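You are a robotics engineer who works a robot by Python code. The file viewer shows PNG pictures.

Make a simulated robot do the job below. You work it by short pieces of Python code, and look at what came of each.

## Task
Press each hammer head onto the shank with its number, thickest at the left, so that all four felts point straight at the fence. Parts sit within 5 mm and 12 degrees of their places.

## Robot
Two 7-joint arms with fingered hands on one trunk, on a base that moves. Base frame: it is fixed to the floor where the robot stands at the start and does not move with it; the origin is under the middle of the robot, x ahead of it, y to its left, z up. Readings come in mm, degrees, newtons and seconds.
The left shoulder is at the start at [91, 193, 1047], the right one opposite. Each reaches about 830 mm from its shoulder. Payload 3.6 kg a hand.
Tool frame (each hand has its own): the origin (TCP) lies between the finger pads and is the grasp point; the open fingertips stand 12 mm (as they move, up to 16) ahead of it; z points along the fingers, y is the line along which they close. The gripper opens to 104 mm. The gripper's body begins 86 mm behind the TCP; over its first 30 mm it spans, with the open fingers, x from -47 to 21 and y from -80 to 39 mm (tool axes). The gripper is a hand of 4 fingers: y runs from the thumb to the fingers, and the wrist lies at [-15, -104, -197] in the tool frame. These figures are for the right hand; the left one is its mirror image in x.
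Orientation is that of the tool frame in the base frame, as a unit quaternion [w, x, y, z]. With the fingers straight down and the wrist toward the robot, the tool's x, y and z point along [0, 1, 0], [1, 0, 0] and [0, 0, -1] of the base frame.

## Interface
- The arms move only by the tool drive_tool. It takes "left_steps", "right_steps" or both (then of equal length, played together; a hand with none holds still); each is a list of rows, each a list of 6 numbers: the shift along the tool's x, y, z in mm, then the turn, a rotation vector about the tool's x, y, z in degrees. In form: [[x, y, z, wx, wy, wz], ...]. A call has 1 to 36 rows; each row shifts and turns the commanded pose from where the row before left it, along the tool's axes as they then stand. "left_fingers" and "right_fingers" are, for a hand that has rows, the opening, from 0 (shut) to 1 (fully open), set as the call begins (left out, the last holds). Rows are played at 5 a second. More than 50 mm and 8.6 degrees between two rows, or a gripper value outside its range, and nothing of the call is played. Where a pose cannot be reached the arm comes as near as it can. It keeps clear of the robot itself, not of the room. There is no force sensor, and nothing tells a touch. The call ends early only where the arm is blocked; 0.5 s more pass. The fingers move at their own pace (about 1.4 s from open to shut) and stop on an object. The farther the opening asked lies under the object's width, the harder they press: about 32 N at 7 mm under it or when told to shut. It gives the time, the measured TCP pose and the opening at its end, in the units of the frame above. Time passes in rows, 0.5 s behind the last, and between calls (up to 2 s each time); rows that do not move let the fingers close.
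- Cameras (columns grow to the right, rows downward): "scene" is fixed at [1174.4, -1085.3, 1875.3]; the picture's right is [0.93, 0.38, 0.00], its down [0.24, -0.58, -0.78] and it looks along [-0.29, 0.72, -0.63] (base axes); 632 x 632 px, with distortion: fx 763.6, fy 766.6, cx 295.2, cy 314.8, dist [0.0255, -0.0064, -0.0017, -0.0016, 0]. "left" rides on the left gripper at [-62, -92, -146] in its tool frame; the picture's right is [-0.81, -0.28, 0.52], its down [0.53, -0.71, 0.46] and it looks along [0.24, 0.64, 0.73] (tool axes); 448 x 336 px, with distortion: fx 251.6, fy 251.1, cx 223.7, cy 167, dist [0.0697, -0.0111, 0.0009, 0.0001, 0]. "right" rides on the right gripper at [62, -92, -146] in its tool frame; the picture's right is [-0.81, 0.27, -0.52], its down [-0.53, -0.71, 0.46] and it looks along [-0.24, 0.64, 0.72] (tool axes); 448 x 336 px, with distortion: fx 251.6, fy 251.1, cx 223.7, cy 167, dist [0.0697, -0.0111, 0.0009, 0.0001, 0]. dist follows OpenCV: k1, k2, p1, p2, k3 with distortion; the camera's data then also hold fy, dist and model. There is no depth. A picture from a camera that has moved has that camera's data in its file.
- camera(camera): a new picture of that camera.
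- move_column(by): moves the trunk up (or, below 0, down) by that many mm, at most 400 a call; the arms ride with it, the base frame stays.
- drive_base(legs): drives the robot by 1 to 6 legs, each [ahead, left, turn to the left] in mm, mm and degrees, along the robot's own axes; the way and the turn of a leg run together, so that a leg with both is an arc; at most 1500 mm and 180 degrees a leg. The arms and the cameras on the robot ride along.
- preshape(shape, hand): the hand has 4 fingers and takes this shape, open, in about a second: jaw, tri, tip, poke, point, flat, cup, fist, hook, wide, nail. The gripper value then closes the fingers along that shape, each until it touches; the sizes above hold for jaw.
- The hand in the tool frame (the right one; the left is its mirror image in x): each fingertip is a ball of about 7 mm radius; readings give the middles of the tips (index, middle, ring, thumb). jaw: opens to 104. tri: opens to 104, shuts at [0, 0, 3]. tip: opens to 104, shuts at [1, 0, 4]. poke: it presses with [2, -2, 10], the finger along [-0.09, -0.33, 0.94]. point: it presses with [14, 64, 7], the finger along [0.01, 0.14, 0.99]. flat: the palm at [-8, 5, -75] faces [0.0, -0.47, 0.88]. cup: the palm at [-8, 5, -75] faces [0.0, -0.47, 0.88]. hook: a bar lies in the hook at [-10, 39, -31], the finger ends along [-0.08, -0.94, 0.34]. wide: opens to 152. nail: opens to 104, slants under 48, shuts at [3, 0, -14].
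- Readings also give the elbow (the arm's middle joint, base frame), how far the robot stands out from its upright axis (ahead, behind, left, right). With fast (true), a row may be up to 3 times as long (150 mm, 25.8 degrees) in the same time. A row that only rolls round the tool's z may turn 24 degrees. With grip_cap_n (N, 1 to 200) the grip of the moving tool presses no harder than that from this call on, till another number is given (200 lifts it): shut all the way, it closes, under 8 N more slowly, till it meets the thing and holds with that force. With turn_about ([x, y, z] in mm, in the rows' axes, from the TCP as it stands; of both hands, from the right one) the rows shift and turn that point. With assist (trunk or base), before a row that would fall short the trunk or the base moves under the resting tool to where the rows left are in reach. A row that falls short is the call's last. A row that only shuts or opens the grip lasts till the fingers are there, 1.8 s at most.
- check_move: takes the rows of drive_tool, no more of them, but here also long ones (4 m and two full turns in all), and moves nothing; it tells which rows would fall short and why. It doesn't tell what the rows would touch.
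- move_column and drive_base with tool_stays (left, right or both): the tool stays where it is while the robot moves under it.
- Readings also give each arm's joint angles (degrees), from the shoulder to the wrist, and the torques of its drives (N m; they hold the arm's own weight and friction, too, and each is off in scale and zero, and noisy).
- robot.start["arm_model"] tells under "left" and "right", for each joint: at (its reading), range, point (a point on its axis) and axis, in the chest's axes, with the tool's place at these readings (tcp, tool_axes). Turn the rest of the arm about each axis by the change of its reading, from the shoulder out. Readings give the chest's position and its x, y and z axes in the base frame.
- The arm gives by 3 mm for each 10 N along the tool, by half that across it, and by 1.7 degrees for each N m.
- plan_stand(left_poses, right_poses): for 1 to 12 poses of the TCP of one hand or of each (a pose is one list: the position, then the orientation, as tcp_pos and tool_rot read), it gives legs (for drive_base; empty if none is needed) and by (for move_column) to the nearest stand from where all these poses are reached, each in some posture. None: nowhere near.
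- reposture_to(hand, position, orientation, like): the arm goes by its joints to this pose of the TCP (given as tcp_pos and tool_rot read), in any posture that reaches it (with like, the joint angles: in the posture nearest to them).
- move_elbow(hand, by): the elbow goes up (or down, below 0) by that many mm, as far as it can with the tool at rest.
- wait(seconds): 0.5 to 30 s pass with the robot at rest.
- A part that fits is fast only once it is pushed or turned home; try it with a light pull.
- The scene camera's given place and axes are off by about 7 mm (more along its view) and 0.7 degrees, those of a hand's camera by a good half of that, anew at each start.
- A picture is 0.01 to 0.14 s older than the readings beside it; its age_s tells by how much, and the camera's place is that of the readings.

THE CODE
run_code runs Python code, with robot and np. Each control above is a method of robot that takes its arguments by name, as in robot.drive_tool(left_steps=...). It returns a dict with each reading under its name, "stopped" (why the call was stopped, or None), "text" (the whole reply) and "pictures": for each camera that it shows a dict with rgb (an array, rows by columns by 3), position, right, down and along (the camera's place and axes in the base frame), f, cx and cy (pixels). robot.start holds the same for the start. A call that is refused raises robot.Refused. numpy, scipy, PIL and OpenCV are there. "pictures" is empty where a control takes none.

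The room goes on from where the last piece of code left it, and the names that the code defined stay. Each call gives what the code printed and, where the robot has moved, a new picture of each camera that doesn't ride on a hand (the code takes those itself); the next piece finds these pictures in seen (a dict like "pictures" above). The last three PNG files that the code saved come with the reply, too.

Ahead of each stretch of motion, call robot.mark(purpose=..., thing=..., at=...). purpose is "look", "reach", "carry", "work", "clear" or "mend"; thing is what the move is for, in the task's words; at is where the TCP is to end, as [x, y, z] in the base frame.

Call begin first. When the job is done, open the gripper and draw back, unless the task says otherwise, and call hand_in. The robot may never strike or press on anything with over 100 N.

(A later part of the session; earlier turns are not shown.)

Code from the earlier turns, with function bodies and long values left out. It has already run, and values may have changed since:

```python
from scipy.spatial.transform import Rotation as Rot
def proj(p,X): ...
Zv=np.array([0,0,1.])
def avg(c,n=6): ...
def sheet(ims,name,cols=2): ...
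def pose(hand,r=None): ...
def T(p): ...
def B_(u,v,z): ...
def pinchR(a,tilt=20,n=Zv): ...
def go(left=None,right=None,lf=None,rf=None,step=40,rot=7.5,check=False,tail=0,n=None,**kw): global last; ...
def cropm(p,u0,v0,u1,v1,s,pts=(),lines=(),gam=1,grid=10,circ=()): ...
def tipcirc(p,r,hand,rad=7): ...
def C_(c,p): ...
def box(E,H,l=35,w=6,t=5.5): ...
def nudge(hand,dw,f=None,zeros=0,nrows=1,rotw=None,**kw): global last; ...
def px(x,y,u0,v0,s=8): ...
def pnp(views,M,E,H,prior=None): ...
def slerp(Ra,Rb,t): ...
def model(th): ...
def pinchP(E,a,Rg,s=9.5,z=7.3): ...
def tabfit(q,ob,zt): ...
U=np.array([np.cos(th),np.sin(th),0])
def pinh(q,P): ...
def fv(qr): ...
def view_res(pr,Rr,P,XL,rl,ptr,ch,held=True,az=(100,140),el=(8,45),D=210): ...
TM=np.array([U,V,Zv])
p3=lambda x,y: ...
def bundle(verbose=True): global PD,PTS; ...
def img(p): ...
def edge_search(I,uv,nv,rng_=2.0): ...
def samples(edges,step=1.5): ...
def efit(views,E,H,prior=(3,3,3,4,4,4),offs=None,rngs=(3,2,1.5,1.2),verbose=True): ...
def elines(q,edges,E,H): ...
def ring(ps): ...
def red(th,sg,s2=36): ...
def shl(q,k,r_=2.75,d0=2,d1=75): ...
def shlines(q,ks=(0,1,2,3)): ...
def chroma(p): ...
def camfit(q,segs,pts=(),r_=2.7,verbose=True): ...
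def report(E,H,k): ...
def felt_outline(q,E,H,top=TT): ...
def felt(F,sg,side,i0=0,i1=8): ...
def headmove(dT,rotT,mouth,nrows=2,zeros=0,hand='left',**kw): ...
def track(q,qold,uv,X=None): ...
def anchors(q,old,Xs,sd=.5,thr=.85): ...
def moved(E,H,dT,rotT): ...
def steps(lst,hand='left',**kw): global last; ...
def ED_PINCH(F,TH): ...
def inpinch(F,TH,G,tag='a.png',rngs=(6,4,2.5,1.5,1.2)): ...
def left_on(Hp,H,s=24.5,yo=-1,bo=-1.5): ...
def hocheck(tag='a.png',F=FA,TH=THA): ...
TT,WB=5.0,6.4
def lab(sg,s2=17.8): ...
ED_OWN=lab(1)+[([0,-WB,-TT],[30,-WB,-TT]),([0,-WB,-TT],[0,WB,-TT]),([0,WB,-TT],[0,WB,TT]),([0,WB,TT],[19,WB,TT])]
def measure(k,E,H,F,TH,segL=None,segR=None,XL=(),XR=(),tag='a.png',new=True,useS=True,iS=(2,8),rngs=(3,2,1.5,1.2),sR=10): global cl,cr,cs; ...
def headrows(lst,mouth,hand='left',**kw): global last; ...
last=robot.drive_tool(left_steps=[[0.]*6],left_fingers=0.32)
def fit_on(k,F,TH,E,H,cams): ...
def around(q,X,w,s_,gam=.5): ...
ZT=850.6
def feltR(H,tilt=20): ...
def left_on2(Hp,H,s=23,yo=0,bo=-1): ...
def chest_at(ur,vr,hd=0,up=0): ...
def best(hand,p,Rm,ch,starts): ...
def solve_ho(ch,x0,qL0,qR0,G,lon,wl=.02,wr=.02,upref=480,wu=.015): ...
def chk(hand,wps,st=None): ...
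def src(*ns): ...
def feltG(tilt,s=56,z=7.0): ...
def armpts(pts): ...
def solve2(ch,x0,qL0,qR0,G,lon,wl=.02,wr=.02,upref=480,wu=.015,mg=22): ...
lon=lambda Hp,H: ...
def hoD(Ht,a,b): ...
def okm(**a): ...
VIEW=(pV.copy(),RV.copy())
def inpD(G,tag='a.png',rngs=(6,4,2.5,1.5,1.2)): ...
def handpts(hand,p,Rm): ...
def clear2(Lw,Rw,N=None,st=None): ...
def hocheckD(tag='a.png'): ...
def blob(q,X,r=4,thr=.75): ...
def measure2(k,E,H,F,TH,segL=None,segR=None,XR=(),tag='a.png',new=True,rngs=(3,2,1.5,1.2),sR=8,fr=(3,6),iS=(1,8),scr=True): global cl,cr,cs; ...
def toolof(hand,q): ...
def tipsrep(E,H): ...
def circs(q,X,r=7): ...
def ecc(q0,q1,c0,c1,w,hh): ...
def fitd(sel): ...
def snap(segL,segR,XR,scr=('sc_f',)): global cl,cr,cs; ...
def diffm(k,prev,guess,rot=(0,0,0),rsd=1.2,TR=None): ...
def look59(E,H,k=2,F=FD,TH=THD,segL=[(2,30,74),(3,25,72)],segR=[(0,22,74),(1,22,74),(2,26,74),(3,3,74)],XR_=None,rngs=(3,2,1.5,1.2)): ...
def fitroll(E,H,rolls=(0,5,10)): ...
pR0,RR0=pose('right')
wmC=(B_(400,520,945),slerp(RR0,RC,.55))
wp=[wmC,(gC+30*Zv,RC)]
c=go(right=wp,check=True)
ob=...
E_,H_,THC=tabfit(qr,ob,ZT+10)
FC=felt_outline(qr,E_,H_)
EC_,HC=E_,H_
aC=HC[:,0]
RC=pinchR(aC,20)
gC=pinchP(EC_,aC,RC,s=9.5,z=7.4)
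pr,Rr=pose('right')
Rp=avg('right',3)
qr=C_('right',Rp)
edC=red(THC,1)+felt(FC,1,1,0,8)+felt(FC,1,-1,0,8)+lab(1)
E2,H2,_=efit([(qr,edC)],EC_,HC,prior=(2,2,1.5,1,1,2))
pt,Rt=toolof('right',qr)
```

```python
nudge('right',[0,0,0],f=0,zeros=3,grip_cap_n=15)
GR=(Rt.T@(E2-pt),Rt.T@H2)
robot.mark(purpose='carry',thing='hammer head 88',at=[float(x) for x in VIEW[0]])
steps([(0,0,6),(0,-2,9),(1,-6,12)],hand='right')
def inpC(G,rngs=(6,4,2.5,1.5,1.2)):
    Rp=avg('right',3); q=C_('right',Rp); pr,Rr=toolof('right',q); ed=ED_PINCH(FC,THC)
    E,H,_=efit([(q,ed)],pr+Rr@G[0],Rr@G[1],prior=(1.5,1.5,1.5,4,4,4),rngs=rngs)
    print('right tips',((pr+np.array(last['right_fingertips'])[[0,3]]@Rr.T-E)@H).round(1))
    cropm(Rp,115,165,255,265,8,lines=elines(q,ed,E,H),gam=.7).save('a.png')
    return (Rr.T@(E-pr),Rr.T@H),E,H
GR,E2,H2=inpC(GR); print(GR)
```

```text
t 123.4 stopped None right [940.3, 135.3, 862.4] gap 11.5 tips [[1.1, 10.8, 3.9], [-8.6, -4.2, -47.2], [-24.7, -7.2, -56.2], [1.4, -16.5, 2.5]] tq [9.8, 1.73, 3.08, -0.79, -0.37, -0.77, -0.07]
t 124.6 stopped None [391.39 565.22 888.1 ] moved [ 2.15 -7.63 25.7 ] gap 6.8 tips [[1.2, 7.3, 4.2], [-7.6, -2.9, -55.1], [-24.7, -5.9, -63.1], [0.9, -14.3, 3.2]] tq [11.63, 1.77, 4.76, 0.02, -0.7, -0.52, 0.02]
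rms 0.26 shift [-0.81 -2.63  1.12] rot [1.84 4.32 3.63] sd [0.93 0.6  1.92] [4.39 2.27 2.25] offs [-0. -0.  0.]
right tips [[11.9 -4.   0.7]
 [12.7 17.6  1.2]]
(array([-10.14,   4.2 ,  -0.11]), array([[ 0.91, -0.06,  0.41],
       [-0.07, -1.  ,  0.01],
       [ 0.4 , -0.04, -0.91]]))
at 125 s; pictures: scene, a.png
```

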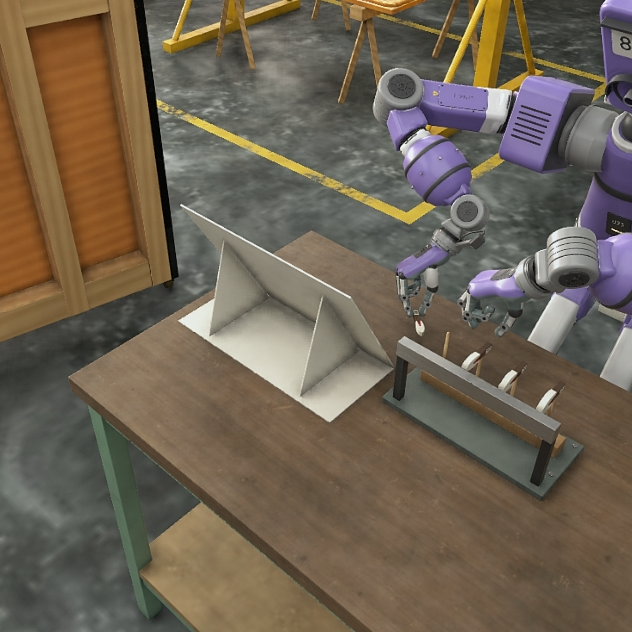

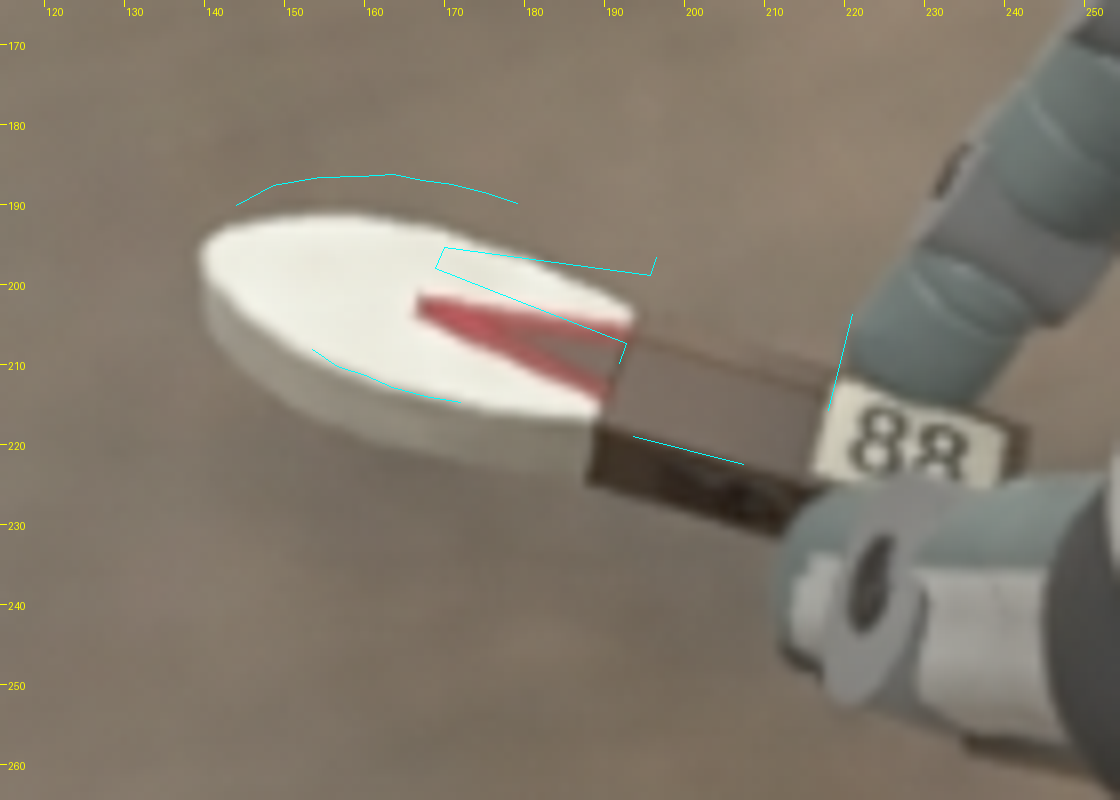

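```python
Rp=avg('right',3); qr=C_('right',Rp); pt,Rt=toolof('right',qr)
ob={k:px(*v,115,165,8) for k,v in dict(ra1=(419,293),ra2=(414,316),fb1=(636,309),rb1=(630,327),rb2=(606,403),fb2=(601,420),l1=(837,376),l4=(810,470),l2=(1008,432),fb2l=(586,481)).items()}
G0=(np.array([-8.53,-2.35,-.24]),np.array([[.91,0,.42],[0,-1,0],[.42,0,-.91]])); G0=(G0[0],Rot.from_matrix(G0[1]).as_matrix())
E2,H2=pnp([(qr,ob)],model(THC),pt+Rt@G0[0],Rt@G0[1],prior=(2,2,2,4,4,4)); GR=(Rt.T@(E2-pt),Rt.T@H2)
GR,E2,H2=inpC(GR,rngs=(2,1.5,1.2)); print(GR)
pRo,RRo=VIEW; HpO=pRo+RRo@GR[0]; HO=RRo@GR[1]; pLo,RLo=lon(HpO,HO); print(T(HpO),TM@HO,T(pLo))
Lpre=(pLo-HO[:,1]*38+HO[:,0]*8,RLo); pL0,RL0=pose('left'); pR0,RR0=pose('right')
Lw=[(B_(575,455,1075),slerp(RL0,RLo,.3)),(Lpre[0]+45*U+12*Zv,slerp(RL0,RLo,.75)),Lpre]
Rw=[wmC,(pRo*.8+wmC[0]*.2,slerp(wmC[1],RRo,.85)),VIEW]
clear2(Lw,Rw); go(left=Lw+[(pLo,RLo)],right=Rw+[VIEW],check=True);
```

```text
rms px 0.26 sd [0.47 0.3  0.96] [1.31 1.49 0.72]
rms 0.12 shift [-0.1  -0.05  0.64] rot [-3.33 -1.53  1.56] sd [0.54 0.38 1.28] [2.02 1.46 1.06] offs [-0.  0.  0.]
right tips [[11.4 -9.4  1.7]
 [12.7 12.1  2.6]]
(array([-10.84,  -1.06,   1.75]), array([[ 0.94, -0.09,  0.34],
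       [-0.09, -1.  , -0.  ],
       [ 0.33, -0.03, -0.94]]))
[ 423.99  503.56 1054.04] [[ 0.88 -0.41 -0.22]
 [ 0.43  0.53  0.73]
 [-0.18 -0.74  0.65]] [ 448.59  511.47 1052.16]
[ 606.  447. 1054.] [392. 561. 891.] hands 179 (3, 11) rackL 31 R 120 standR 103 tabL 188 [115  22 -69  71 104 -78 -35] [-43 123  42 138  29 -76 149]
[ 599.  448. 1060.] [392. 553. 898.] hands 187 (3, 11) rackL 37 R 115 standR 99 tabL 194 [116  22 -70  71 103 -78 -27] [-42 122  41 139  24 -75 146]
[ 592.  450. 1065.] [393. 545. 905.] hands 192 (0, 11) rackL 41 R 109 standR 95 tabL 198 [118  21 -71  71 102 -77 -18] [-41 120  40 139  19 -72 144]
[ 585.  452. 1070.] [395. 538. 913.] hands 196 (0, 11) rackL 45 R 103 standR 93 tabL 202 [119  20 -72  71 101 -77 -10] [-41 119  39 139  14 -70 141]
[ 577.  454. 1074.] [396. 532. 921.] hands 199 (1, 11) rackL 47 R 97 standR 92 tabL 204 [121  19 -74  71 100 -78  -1] [-40 117  38 139   9 -67 139]
[ 570.  458. 1077.] [398. 527. 929.] hands 192 (0, 8) rackL 49 R 93 standR 92 tabL 206 [122  18 -75  71  99 -78   7] [-39 115  37 138   4 -63 136]
[ 562.  463. 1080.] [399. 522. 939.] hands 179 (0, 3) rackL 51 R 88 standR 93 tabL 208 [123  17 -76  71  98 -79  16] [-38 112  36 138  -1 -59 134]
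[ 554.  469. 1083.] [400. 519. 948.] hands 164 (0, 3) rackL 53 R 84 standR 95 tabL 210 [124  16 -77  72  98 -80  24] [-37 110  35 138  -6 -55 132]
[ 546.  476. 1086.] [402. 517. 958.] hands 149 (0, 3) rackL 54 R 80 standR 98 tabL 211 [125  15 -78  72  97 -81  33] [-35 107  34 137 -10 -50 130]
[ 538.  483. 1088.] [405. 516. 969.] hands 133 (0, 3) rackL 55 R 76 standR 102 tabL 212 [126  14 -79  72  97 -82  41] [-34 105  34 137 -14 -45 128]
[ 529.  489. 1090.] [408. 515. 980.] hands 117 (0, 3) rackL 56 R 71 standR 108 tabL 213 [127  13 -80  72  98 -84  49] [-33 103  34 136 -18 -40 127]
[ 521.  493. 1091.] [412. 514. 992.] hands 100 (0, 3) rackL 56 R 65 standR 114 tabL 213 [128  11 -81  71  98 -85  57] [-33 101  35 135 -22 -35 126]
[ 512.  496. 1091.] [ 416.  514. 1005.] hands 84 (0, 3) rackL 55 R 60 standR 121 tabL 211 [129   9 -82  69  99 -86  64] [-32  99  36 134 -27 -30 126]
[ 501.  497. 1089.] [ 421.  513. 1018.] hands 68 (0, 3) rackL 52 R 58 standR 128 tabL 209 [129   7 -82  67 100 -88  70] [-32  98  38 133 -32 -24 128]
[ 490.  497. 1085.] [ 425.  513. 1032.] hands 47 (0, 0) rackL 49 R 60 standR 136 tabL 205 [129   4 -83  64 100 -89  77] [-32  97  41 132 -40 -19 133]
[ 477.  496. 1081.] [ 429.  511. 1048.] hands 27 (1, 3) rackL 44 R 66 standR 144 tabL 200 [129   1 -84  60 101 -90  82] [-34  96  45 130 -51 -14 142]
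[ 471.  495. 1079.] [ 432.  510. 1057.] hands 18 (1, 0) rackL 42 R 71 standR 148 tabL 198 [129   0 -84  58 102 -91  85] [-36  96  48 129 -59 -12 149]
18 rows: every row is in reach
left fingertips at the last pose, as now bent (base frame): [[963.0, 42.0, 1036.0], [981.0, 44.0, 1033.0], [1009.0, 29.0, 1092.0], [974.0, 75.0, 1063.0]]
right fingertips at the last pose, as now bent (base frame): [[960.0, 55.0, 1061.0], [932.0, 101.0, 1089.0], [913.0, 103.0, 1091.0], [955.0, 69.0, 1045.0]]
at 125 s; pictures: scene, a.png
```

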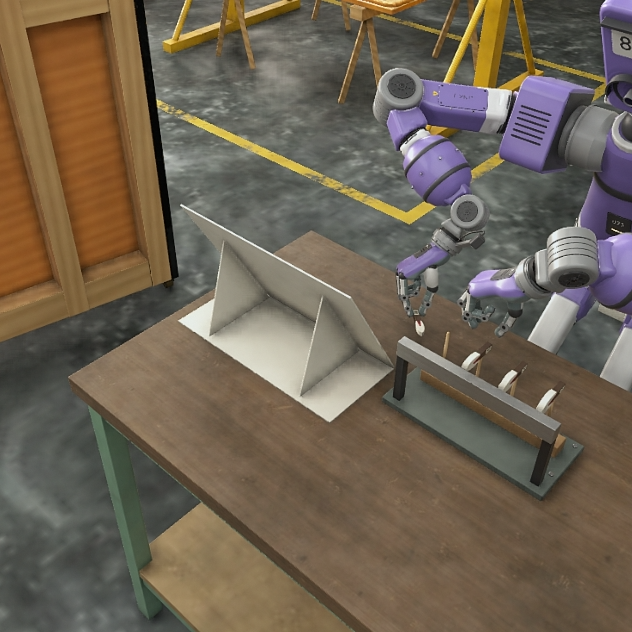

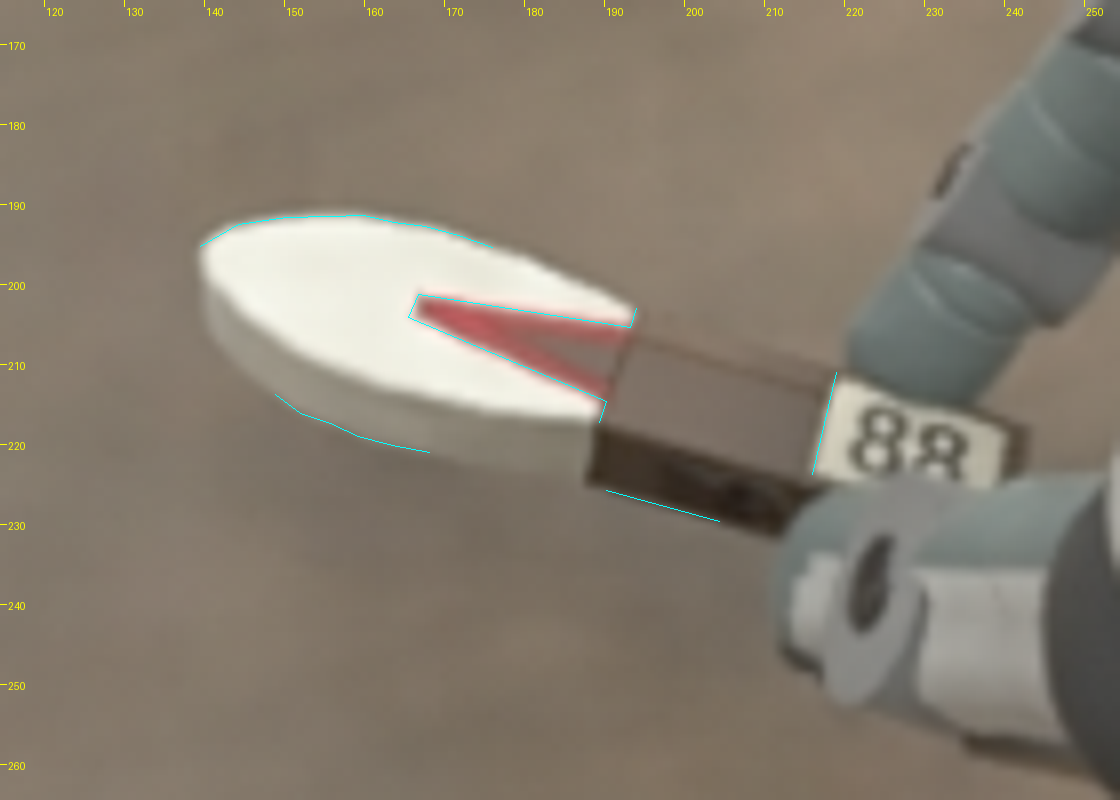

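```python
c=go(left=Lw,right=Rw,check=True)
if c['text'].startswith('every'):
    robot.mark(purpose='carry',thing='hammer head 88',at=[float(x) for x in pRo])
    go(left=Lw,right=Rw,lf=0.33,tail=1)
    GR,E2,H2=inpC(GR,rngs=(4,2.5,1.5,1.2)); print(GR)
    Lp=avg('left',3); ql=C_('left',Lp)
    cropm(Lp,170,150,330,290,7,lines=[proj(ql,l) for l in box(E2,H2,36,6.4,5)],circ=tipcirc(ql,last,'right'),gam=.7).save('b.png')
```

```text
17 rows: every row is in reach
left fingertips at the last pose, as now bent (base frame): [[978.0, 18.0, 1063.0], [996.0, 20.0, 1060.0], [1024.0, 5.0, 1119.0], [989.0, 51.0, 1090.0]]
right fingertips at the last pose, as now bent (base frame): [[960.0, 54.0, 1061.0], [932.0, 101.0, 1089.0], [913.0, 103.0, 1091.0], [955.0, 69.0, 1045.0]]
t 128.4 rows 17 stopped None
left [ 989.2   31.6 1076.4] err [-0.02 -1.52 -2.46] [-0.28 -0.11 -0.16] gap 34.2 q [127.6, -0.3, -83.7, 57.8, 100.1, -90.7, 84.9] tips [[-9.0, 23.5, 4.0], [9.4, 23.8, 4.5], [24.5, -7.6, -54.8], [-0.2, -25.2, 2.5]]
right [ 956.1   61.3 1056.4] err [-2.  -0.5 -0.8] [0.34 0.1  0.13] gap 9.3 q [-38.2, 96.3, 49.8, 128.2, -62.6, -12.1, 152.1] tips [[1.3, 7.7, 4.0], [-7.9, -2.3, -57.8], [-25.9, -3.7, -65.9], [1.9, -13.9, 2.5]]
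rms 0.21 shift [ 0.69 -2.31  1.96] rot [-0.22  0.99  5.48] sd [0.35 1.42 0.52] [2.4  1.05 3.41] offs [0. 0. 0.]
right tips [[10.  -6.4 -0.3]
 [14.  14.8  1.6]]
(array([-8.93,  3.25, -0.07]), array([[ 0.92, -0.18,  0.35],
       [-0.18, -0.98, -0.01],
       [ 0.35, -0.06, -0.94]]))
at 128 s; pictures: scene, a.png, b.png
```

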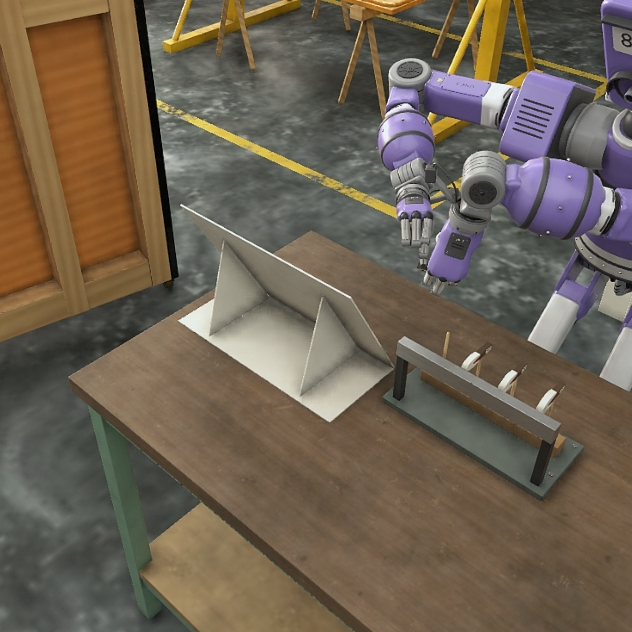

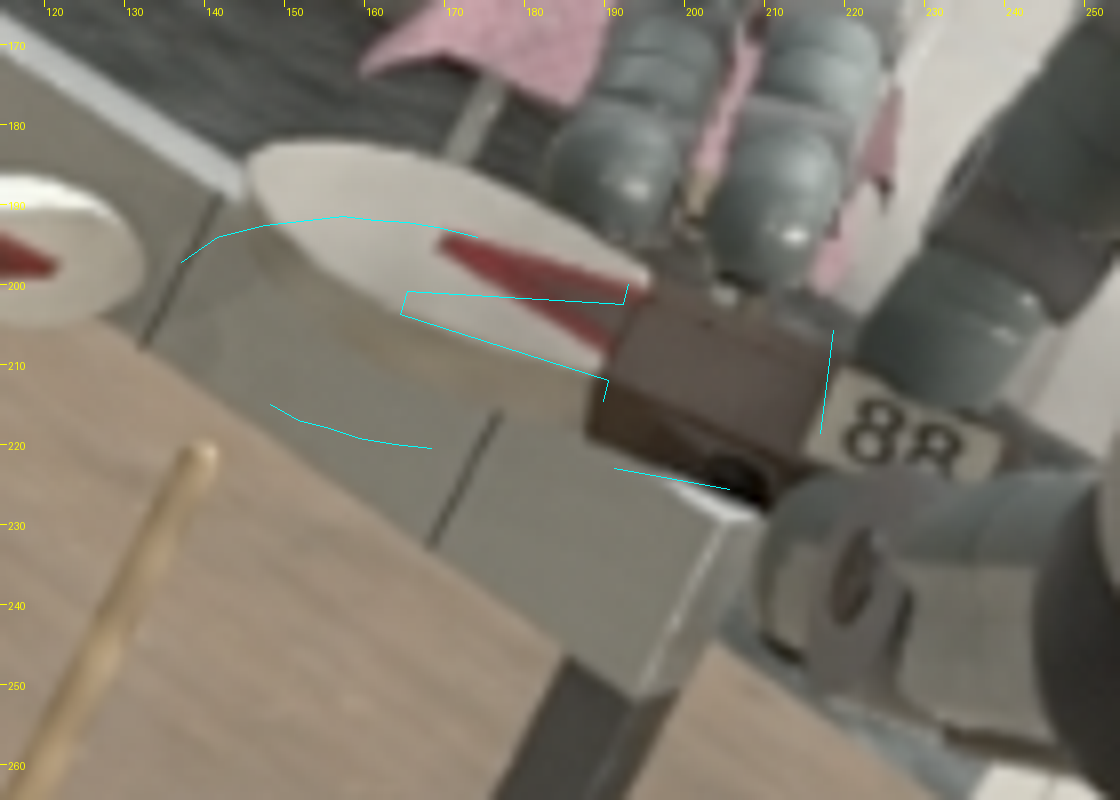

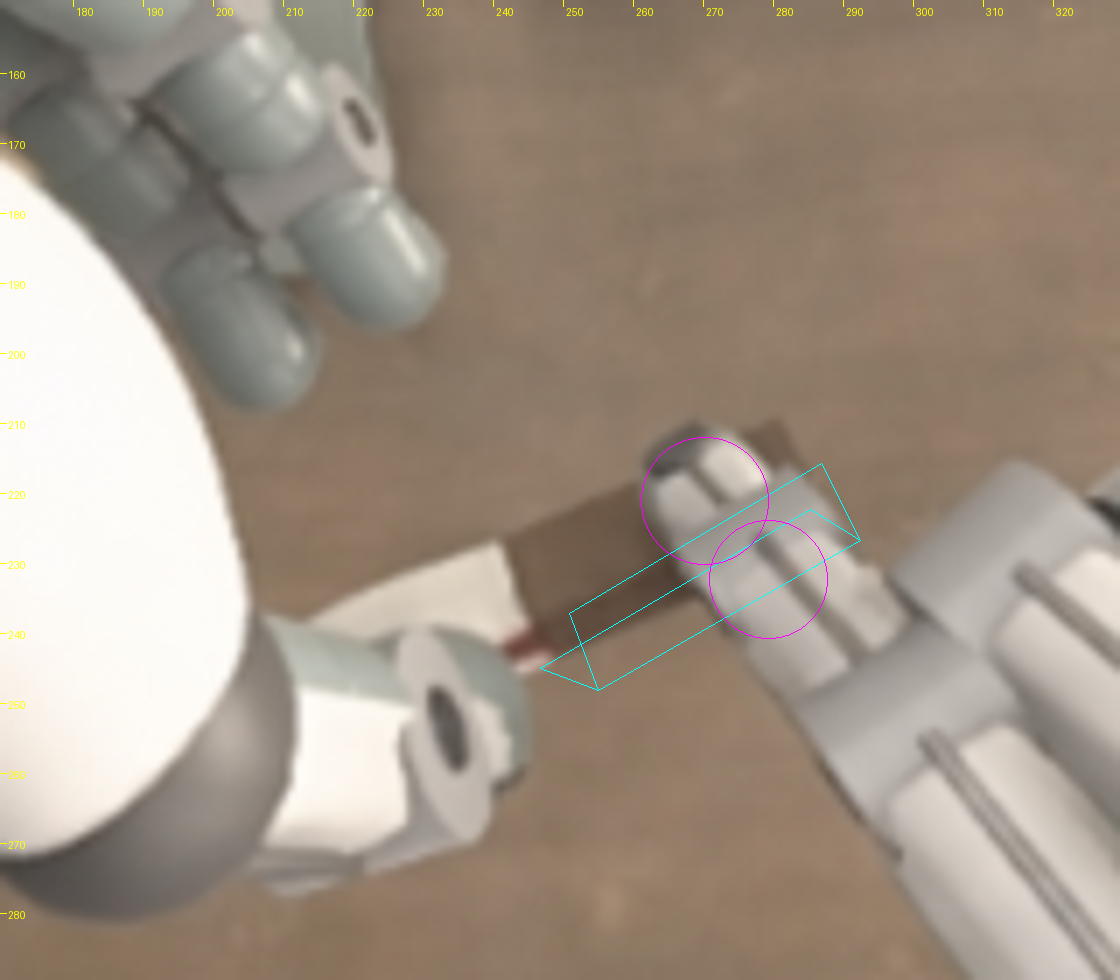

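```python
Rp=avg('right',3); qr=C_('right',Rp); pt,Rt=toolof('right',qr)
obR={k:px(*v,115,165,8) for k,v in dict(ra1=(442,231),ra2=(434,253),fb1=(648,271),rb1=(640,289),rb2=(609,356),fb2=(601,372),fb2l=(585,434),l1=(840,365),l4=(806,452),l2=(1005,432)).items()}
obL={k:px(*v,170,150,7) for k,v in dict(fb1l=(499,540),fb1=(530,622),te1l=(780,419)).items()}
MC=model(THC)
Ea,Ha=pnp([(qr,obR)],MC,pt+Rt@G0[0],Rt@G0[1],prior=(2,2,2,5,5,5))
Eb,Hb=pnp([(qr,obR),(ql,obL)],MC,Ea,Ha); print('one view vs two',(Eb-Ea)@Ha,np.degrees(Rot.from_matrix(Ha.T@Hb).as_rotvec()))
edR=red(THC,1)+felt(FC,1,-1,0,8)+felt(FC,1,1,0,8)+[([18,-4.9,TT],[18,4.9,TT]),([26,WB,-TT],[35,WB,-TT])]
edL=[([22,-WB,-TT],[35,-WB,-TT]),([0,-WB,-TT],[3,-WB,-TT]),([36,-WB,-TT],[36,-WB,TT]),([22,WB,TT],[34,WB,TT]),([36,-THC[8],-TT],[FC[8,0],-FC[8,1],-TT])]+felt(FC,-1,-1,6,8)
E2,H2,of=efit([(ql,edL),(qr,edR)],Eb,Hb,prior=(2,2,2,3,3,3),offs=[0,1.2],rngs=(2,1.5,1.2))
print('right tips',((pt+np.array(last['right_fingertips'])[[0,3]]@Rt.T-E2-of[1])@H2).round(1))
GR=(Rt.T@(E2+of[1]-pt),Rt.T@H2); print(GR)
sheet([cropm(Rp,130,170,250,240,7,lines=elines(qr,edR,E2+of[1],H2),gam=.7),cropm(Lp,200,195,300,260,8,lines=elines(ql,edL,E2,H2),gam=.7)],'a.png')
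pLo,RLo=left_on(E2,H2,s=26,bo=-1.5); plt_,Rlt=toolof('left',ql); pl,Rl=pose('left'); print('way',(pLo-plt_)@H2,'turn',np.degrees(Rot.from_matrix(RLo@Rl.T).as_rotvec())@H2,'noise',plt_-pl)
```

```text
rms px 0.29 sd [0.11 1.11 0.3 ] [1.56 0.37 1.38]
rms px 0.41 sd [0.08 0.4  0.2 ] [1.61 0.31 0.68]
one view vs two [ 0.14 -0.56 -0.93] [-0.73  1.11 -0.81]
rms 0.13 shift [-0.17 -0.13 -0.15] rot [-2.23  0.79 -1.24] sd [0.23 0.28 0.98] [1.09 0.36 0.44] offs [-0.   -0.   -0.    0.33  0.23  0.08]
right tips [[11.7 -8.9  3.2]
 [ 9.9 12.6  4.7]]
(array([-10.  ,  -2.15,   3.  ]), array([[ 0.93,  0.08,  0.36],
       [ 0.08, -1.  ,  0.01],
       [ 0.36,  0.02, -0.93]]))
way [-15.38  32.63  -0.58] turn [ 1.18  1.75 -9.76] noise [-0.45  0.13  1.19]
at 128 s; pictures: a.png
```

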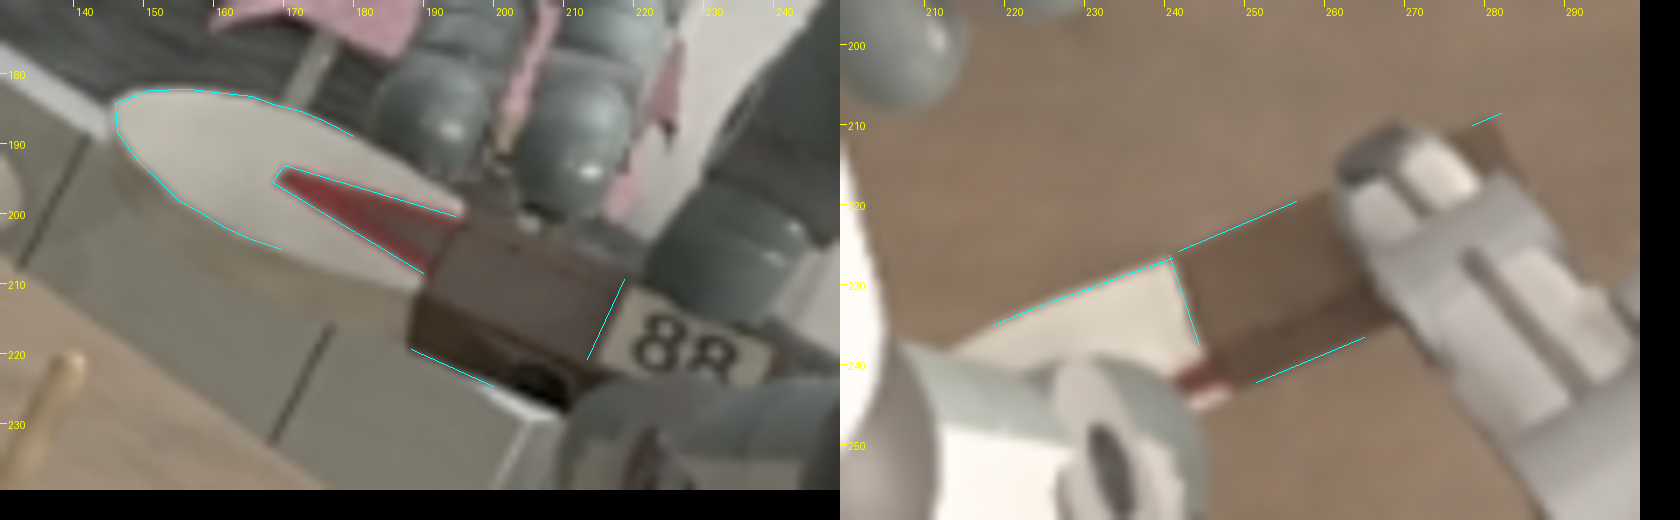

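```python
wp=[(pLo+(pl-plt_),RLo)]
c=go(left=wp,step=14,check=True)
if c['text'].startswith('every'):
    robot.mark(purpose='reach',thing='hammer head 88',at=[float(x) for x in pLo])
    go(left=wp,step=14,tail=1)
    Rp=avg('right',3); Lp=avg('left',4); qr=C_('right',Rp); ql=C_('left',Lp); pt,Rt=toolof('right',qr); plt_,Rlt=toolof('left',ql)
    E2,H2=pt+Rt@GR[0],Rt@GR[1]
    print('left tips',((plt_+np.array(last['left_fingertips'])[[0,1,3]]@Rlt.T-E2)@H2).round(1))
    sheet([cropm(Rp,130,150,270,280,6,circ=tipcirc(qr,last,'left'),lines=elines(qr,edR,E2,H2),gam=.7),cropm(Lp,190,175,270,245,11,lines=elines(ql,ED_OWN,E2,H2),gam=.7)],'a.png')
```

```text
4 rows: every row is in reach
left fingertips at the last pose, as now bent (base frame): [[961.0, 39.0, 1036.0], [979.0, 39.0, 1035.0], [999.0, 22.0, 1098.0], [975.0, 75.0, 1068.0]]
t 129.7 rows 4 stopped None
left [ 974.    55.2 1054.9] err [0.88 1.8  2.32] [-0.04  0.33 -0.06] gap 34.2 q [126.7, -9.9, -85.3, 46.6, 99.5, -95.2, 75.4] tips [[-9.0, 23.5, 4.0], [9.4, 23.8, 4.5], [24.5, -7.6, -54.8], [-0.2, -25.2, 2.5]]
left tips [[ 14.9  -0.5 -22.2]
 [ 33.3   0.1 -22.6]
 [ 24.   -2.1  26.5]]
at 130 s; pictures: scene, a.png
```

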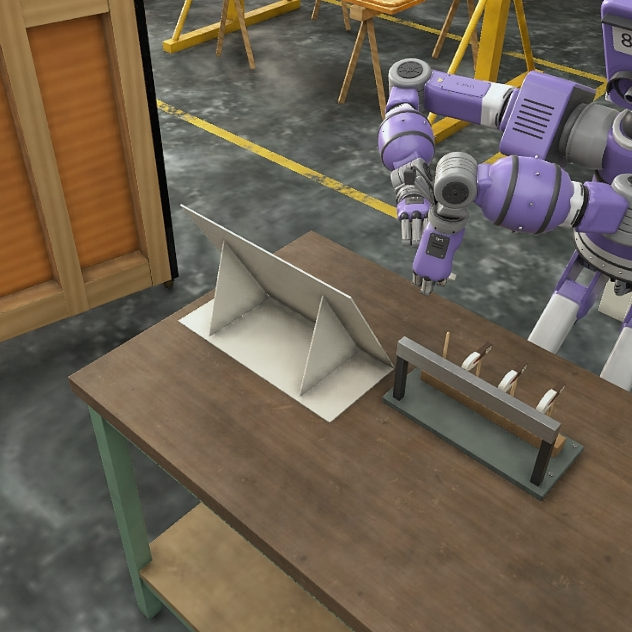

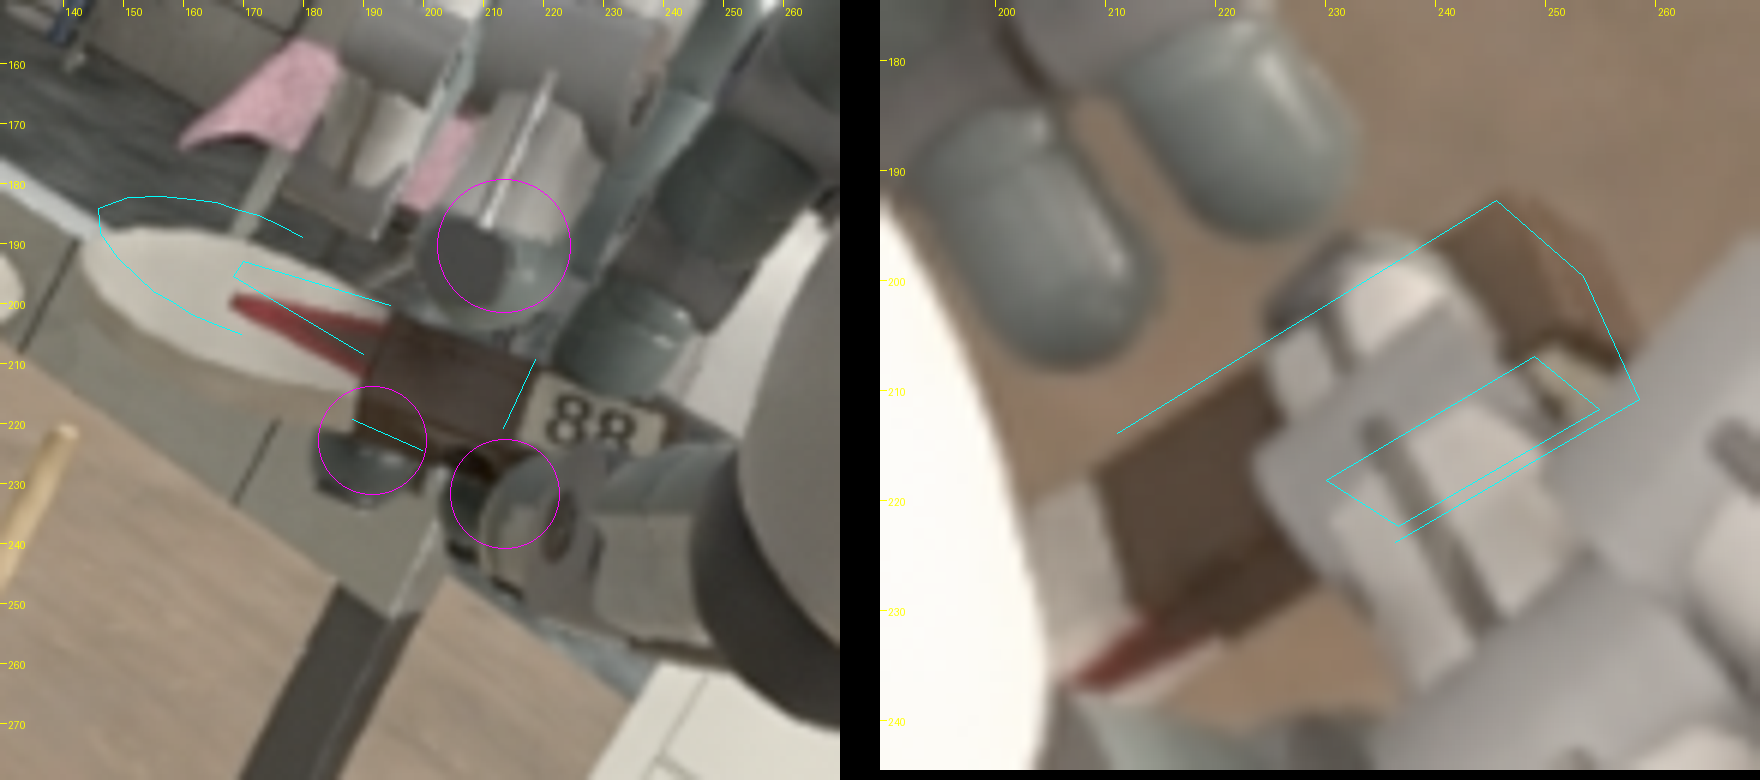

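```python
obR={k:px(*v,130,150,6) for k,v in dict(ra1=(233,293),ra2=(228,309),fb1=(390,307),rb1=(386,322),rb2=(364,372),fb2=(357,388),l1=(537,372),l4=(517,440),l2=(668,410)).items()}
obL={k:px(v[0]-880,v[1],190,175,11) for k,v in dict(fb1l=(1092,478),fb1=(1130,613),te1l=(1510,189),l2=(1560,340)).items()}
Eb,Hb=pnp([(qr,obR),(ql,obL)],MC,E2,H2)
edL=[([24,-WB,-TT],[35,-WB,-TT]),([0,-WB,-TT],[4,-WB,-TT]),([0,-WB,-TT],[0,WB,-TT]),([36,-WB,-TT],[36,-WB,TT]),([29,WB,TT],[35,WB,TT])]+red(THC,1)[1:]
E2,H2,of=efit([(ql,edL),(qr,edR)],Eb,Hb,prior=(2,2,2,3,3,3),offs=[0,1.2],rngs=(2,1.5,1.2))
print('left tips',((plt_+np.array(last['left_fingertips'])[[0,1,3]]@Rlt.T-E2)@H2).round(1),'E in tool',Rlt.T@(E2-plt_))
print('right tips',((pt+np.array(last['right_fingertips'])[[0,3]]@Rt.T-E2-of[1])@H2).round(1),last['right_fingertips'],last['right_finger_gap'],last['right_joint torques'])
pLo,RLo=left_on(E2,H2,s=25.5,bo=-1.2); print('way',(pLo-plt_)@H2,'turn',np.degrees(Rot.from_matrix(RLo@Rlt.T).as_rotvec())@H2)
sheet([cropm(Rp,130,170,250,240,7,lines=elines(qr,edR,E2+of[1],H2),gam=.7),cropm(Lp,195,180,275,245,9,lines=elines(ql,edL,E2,H2),gam=.7)],'a.png')
```

```text
rms px 0.66 sd [0.09 0.25 0.25] [1.66 0.37 0.49]
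rms 0.22 shift [-0.88  0.51 -1.02] rot [-8.94  0.54 -0.71] sd [0.4  0.17 1.36] [1.23 0.43 0.81] offs [-0.   -0.   -0.    0.73  1.88  1.83]
left tips [[ 17.3  -0.8 -21.6]
 [ 35.7  -1.6 -21.7]
 [ 25.3  -6.4  26.9]] E in tool [-26.1    1.76   5.2 ]
right tips [[ 12.4 -10.4   0.5]
 [ 11.2  11.6   3.7]] [[1.3, 7.7, 4.0], [-7.9, -2.3, -57.8], [-25.9, -3.7, -65.9], [1.1, -14.4, 1.9]] 8.2 [8.58, 3.67, 6.55, -0.1, -0.1, -1.03, 0.03]
way [-0.15  2.41 -2.61] turn [-4.21  0.69  3.96]
at 130 s; pictures: a.png
```

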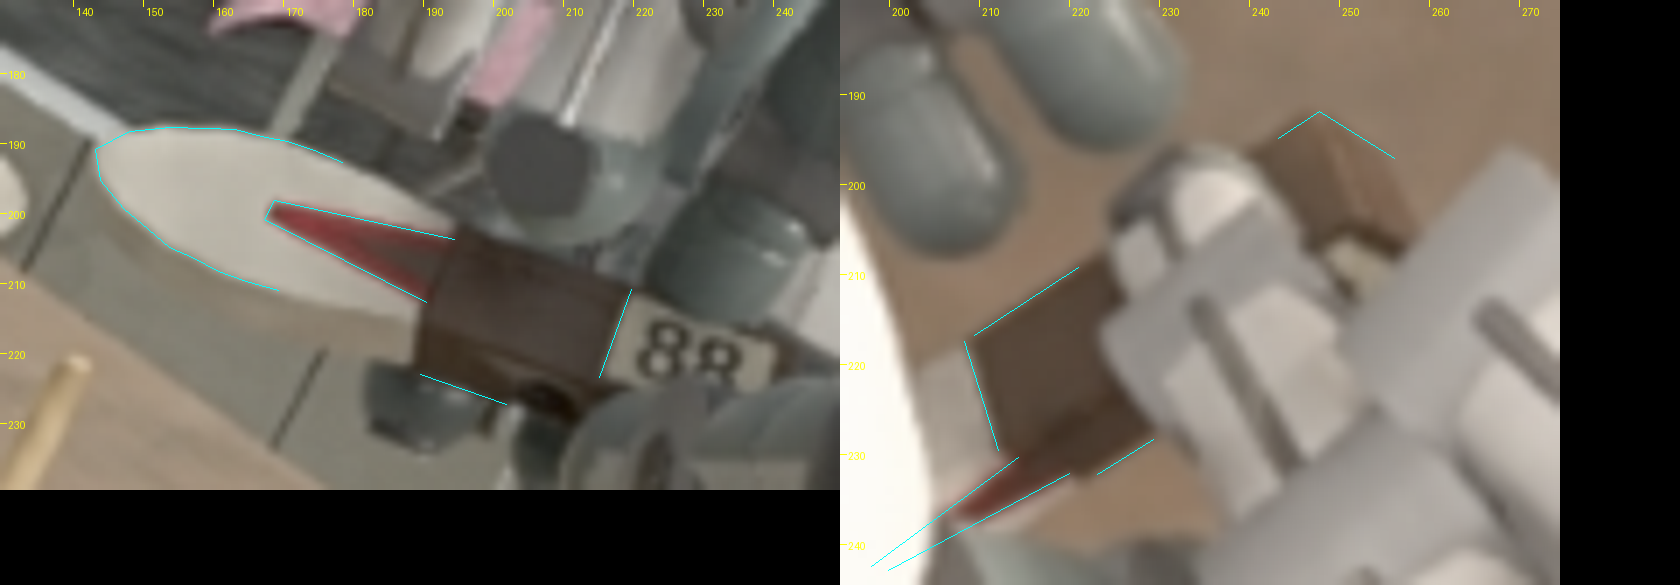

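```python
nudge('left',H2@np.array([0,.3,-1.2]),f=0,zeros=3,grip_cap_n=32)
Rp=avg('right',3); Lp=avg('left',3); qr=C_('right',Rp); ql=C_('left',Lp)
sheet([cropm(Rp,130,160,260,260,7,gam=.7,circ=tipcirc(qr,last,'left')),cropm(Lp,190,175,270,245,11,gam=.7)],'a.png')
```

```text
t 131.0 stopped None left [973.2, 54.4, 1054.1] gap 6.9 tips [[-9.5, 9.1, 5.6], [9.2, 7.0, 4.0], [24.5, -7.6, -54.8], [-0.3, -15.6, 3.3]] tq [16.28, 0.42, 5.6, -0.79, 0.08, 0.08, 0.11]
at 131 s; pictures: scene, a.png
```

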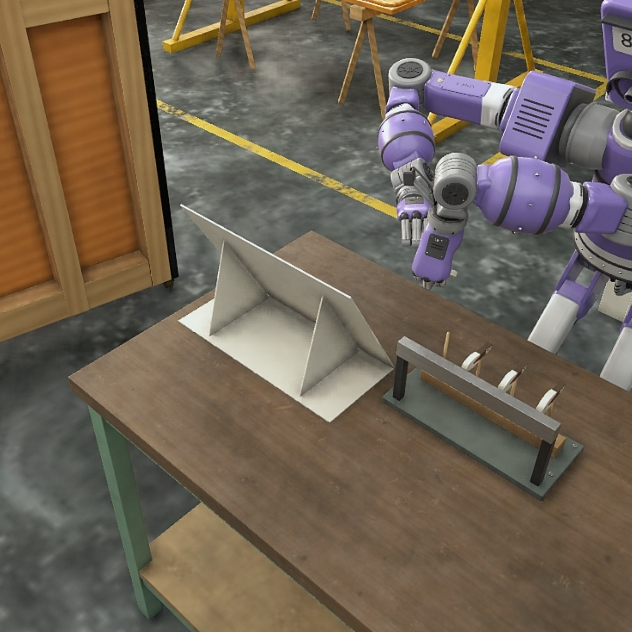

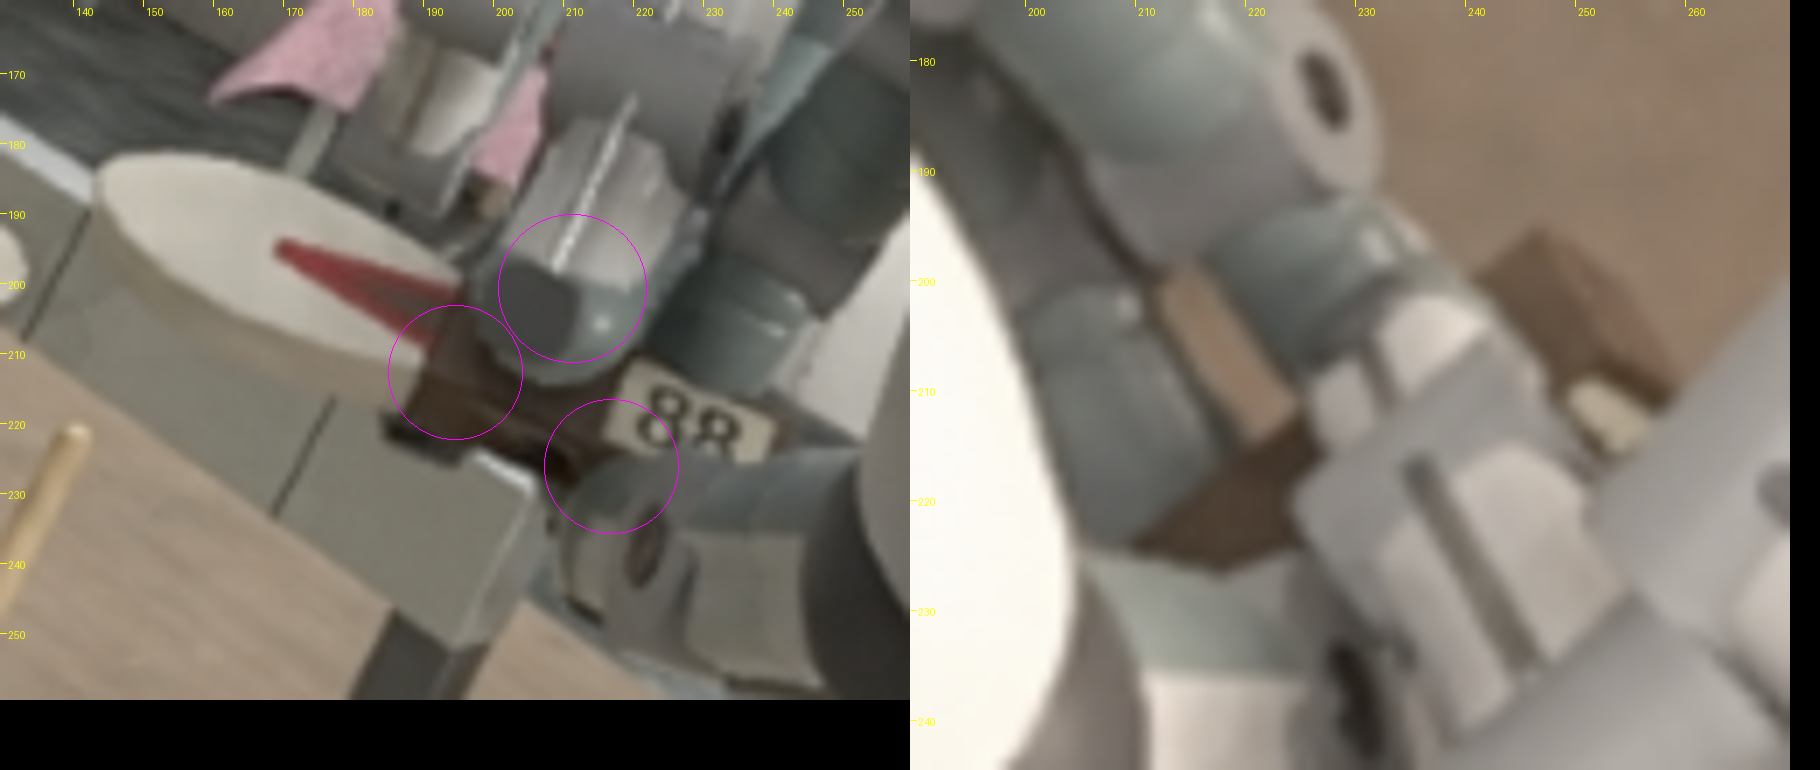

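```python
last=robot.wait(seconds=0.5); print(last['time'],last['left_finger_gap'],last['left_fingertips'],last['right_finger_gap'],last['right_fingertips'])
Rp=avg('right',3); Lp=avg('left',3); qr=C_('right',Rp); ql=C_('left',Lp)
sheet([cropm(Rp,130,160,260,260,7,gam=.7,circ=tipcirc(qr,last,'left')),cropm(Lp,190,175,270,255,9,gam=.7,circ=tipcirc(ql,last,'right'))],'a.png')
```

```text
131.5 6.1 [[-6.8, 8.2, 4.0], [9.1, 6.8, 3.2], [24.4, -6.5, -58.8], [-1.1, -11.6, 2.7]] 9.9 [[0.3, 8.2, 2.5], [-7.9, -2.3, -57.8], [-25.9, -3.7, -65.9], [2.2, -13.7, 2.8]]
at 131 s; pictures: scene, a.png
```

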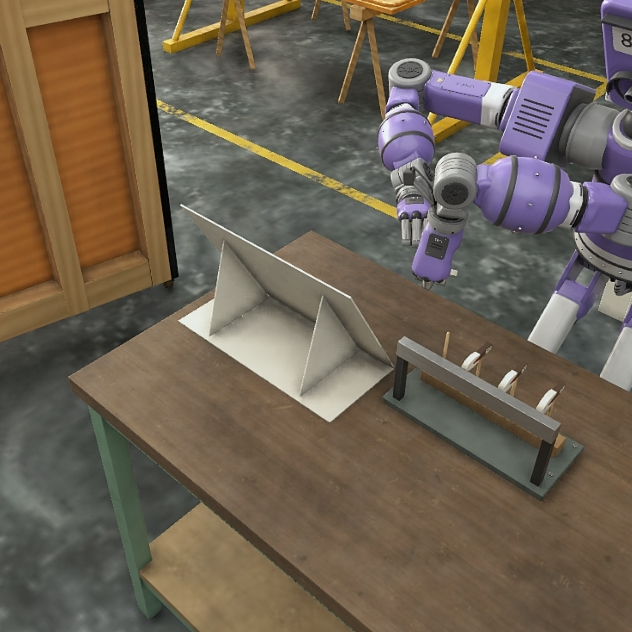

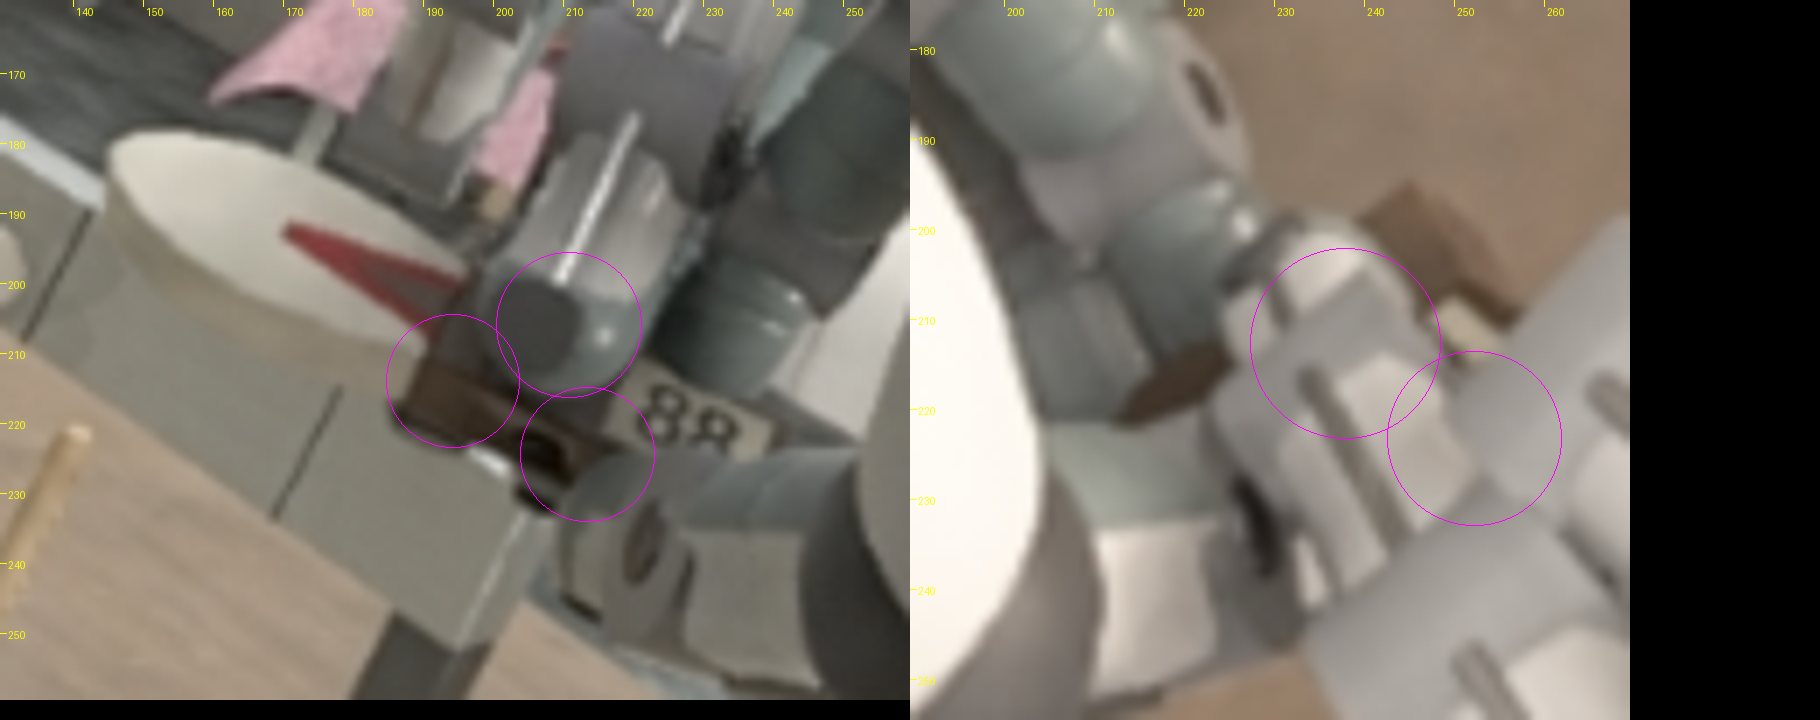

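```python
robot.mark(purpose='clear',thing='hammer head 88',at=[float(x) for x in pose('right')[0]])
nudge('right',[0,0,0],f=0.31,zeros=1); print(last['left_finger_gap'],last['left_fingertips'])
Rp=avg('right',3); Lp=avg('left',3); qr=C_('right',Rp); ql=C_('left',Lp)
sheet([cropm(Rp,130,160,260,260,7,gam=.7),cropm(Lp,190,175,270,255,9,gam=.7)],'a.png')
```

```text
t 133.3 stopped None right [955.8, 63.2, 1057.6] gap 34.8 tips [[0.1, 23.8, 3.9], [-8.8, -3.6, -47.3], [-25.3, -6.2, -54.7], [-0.2, -23.8, 3.6]] tq [8.81, 3.64, 6.45, -0.06, -0.1, -0.98, 0.01]
3.4 [[-6.9, 8.9, 4.1], [8.5, 4.9, 2.8], [24.5, -4.9, -65.3], [-2.6, -12.0, 2.4]]
at 133 s; pictures: scene, a.png
```

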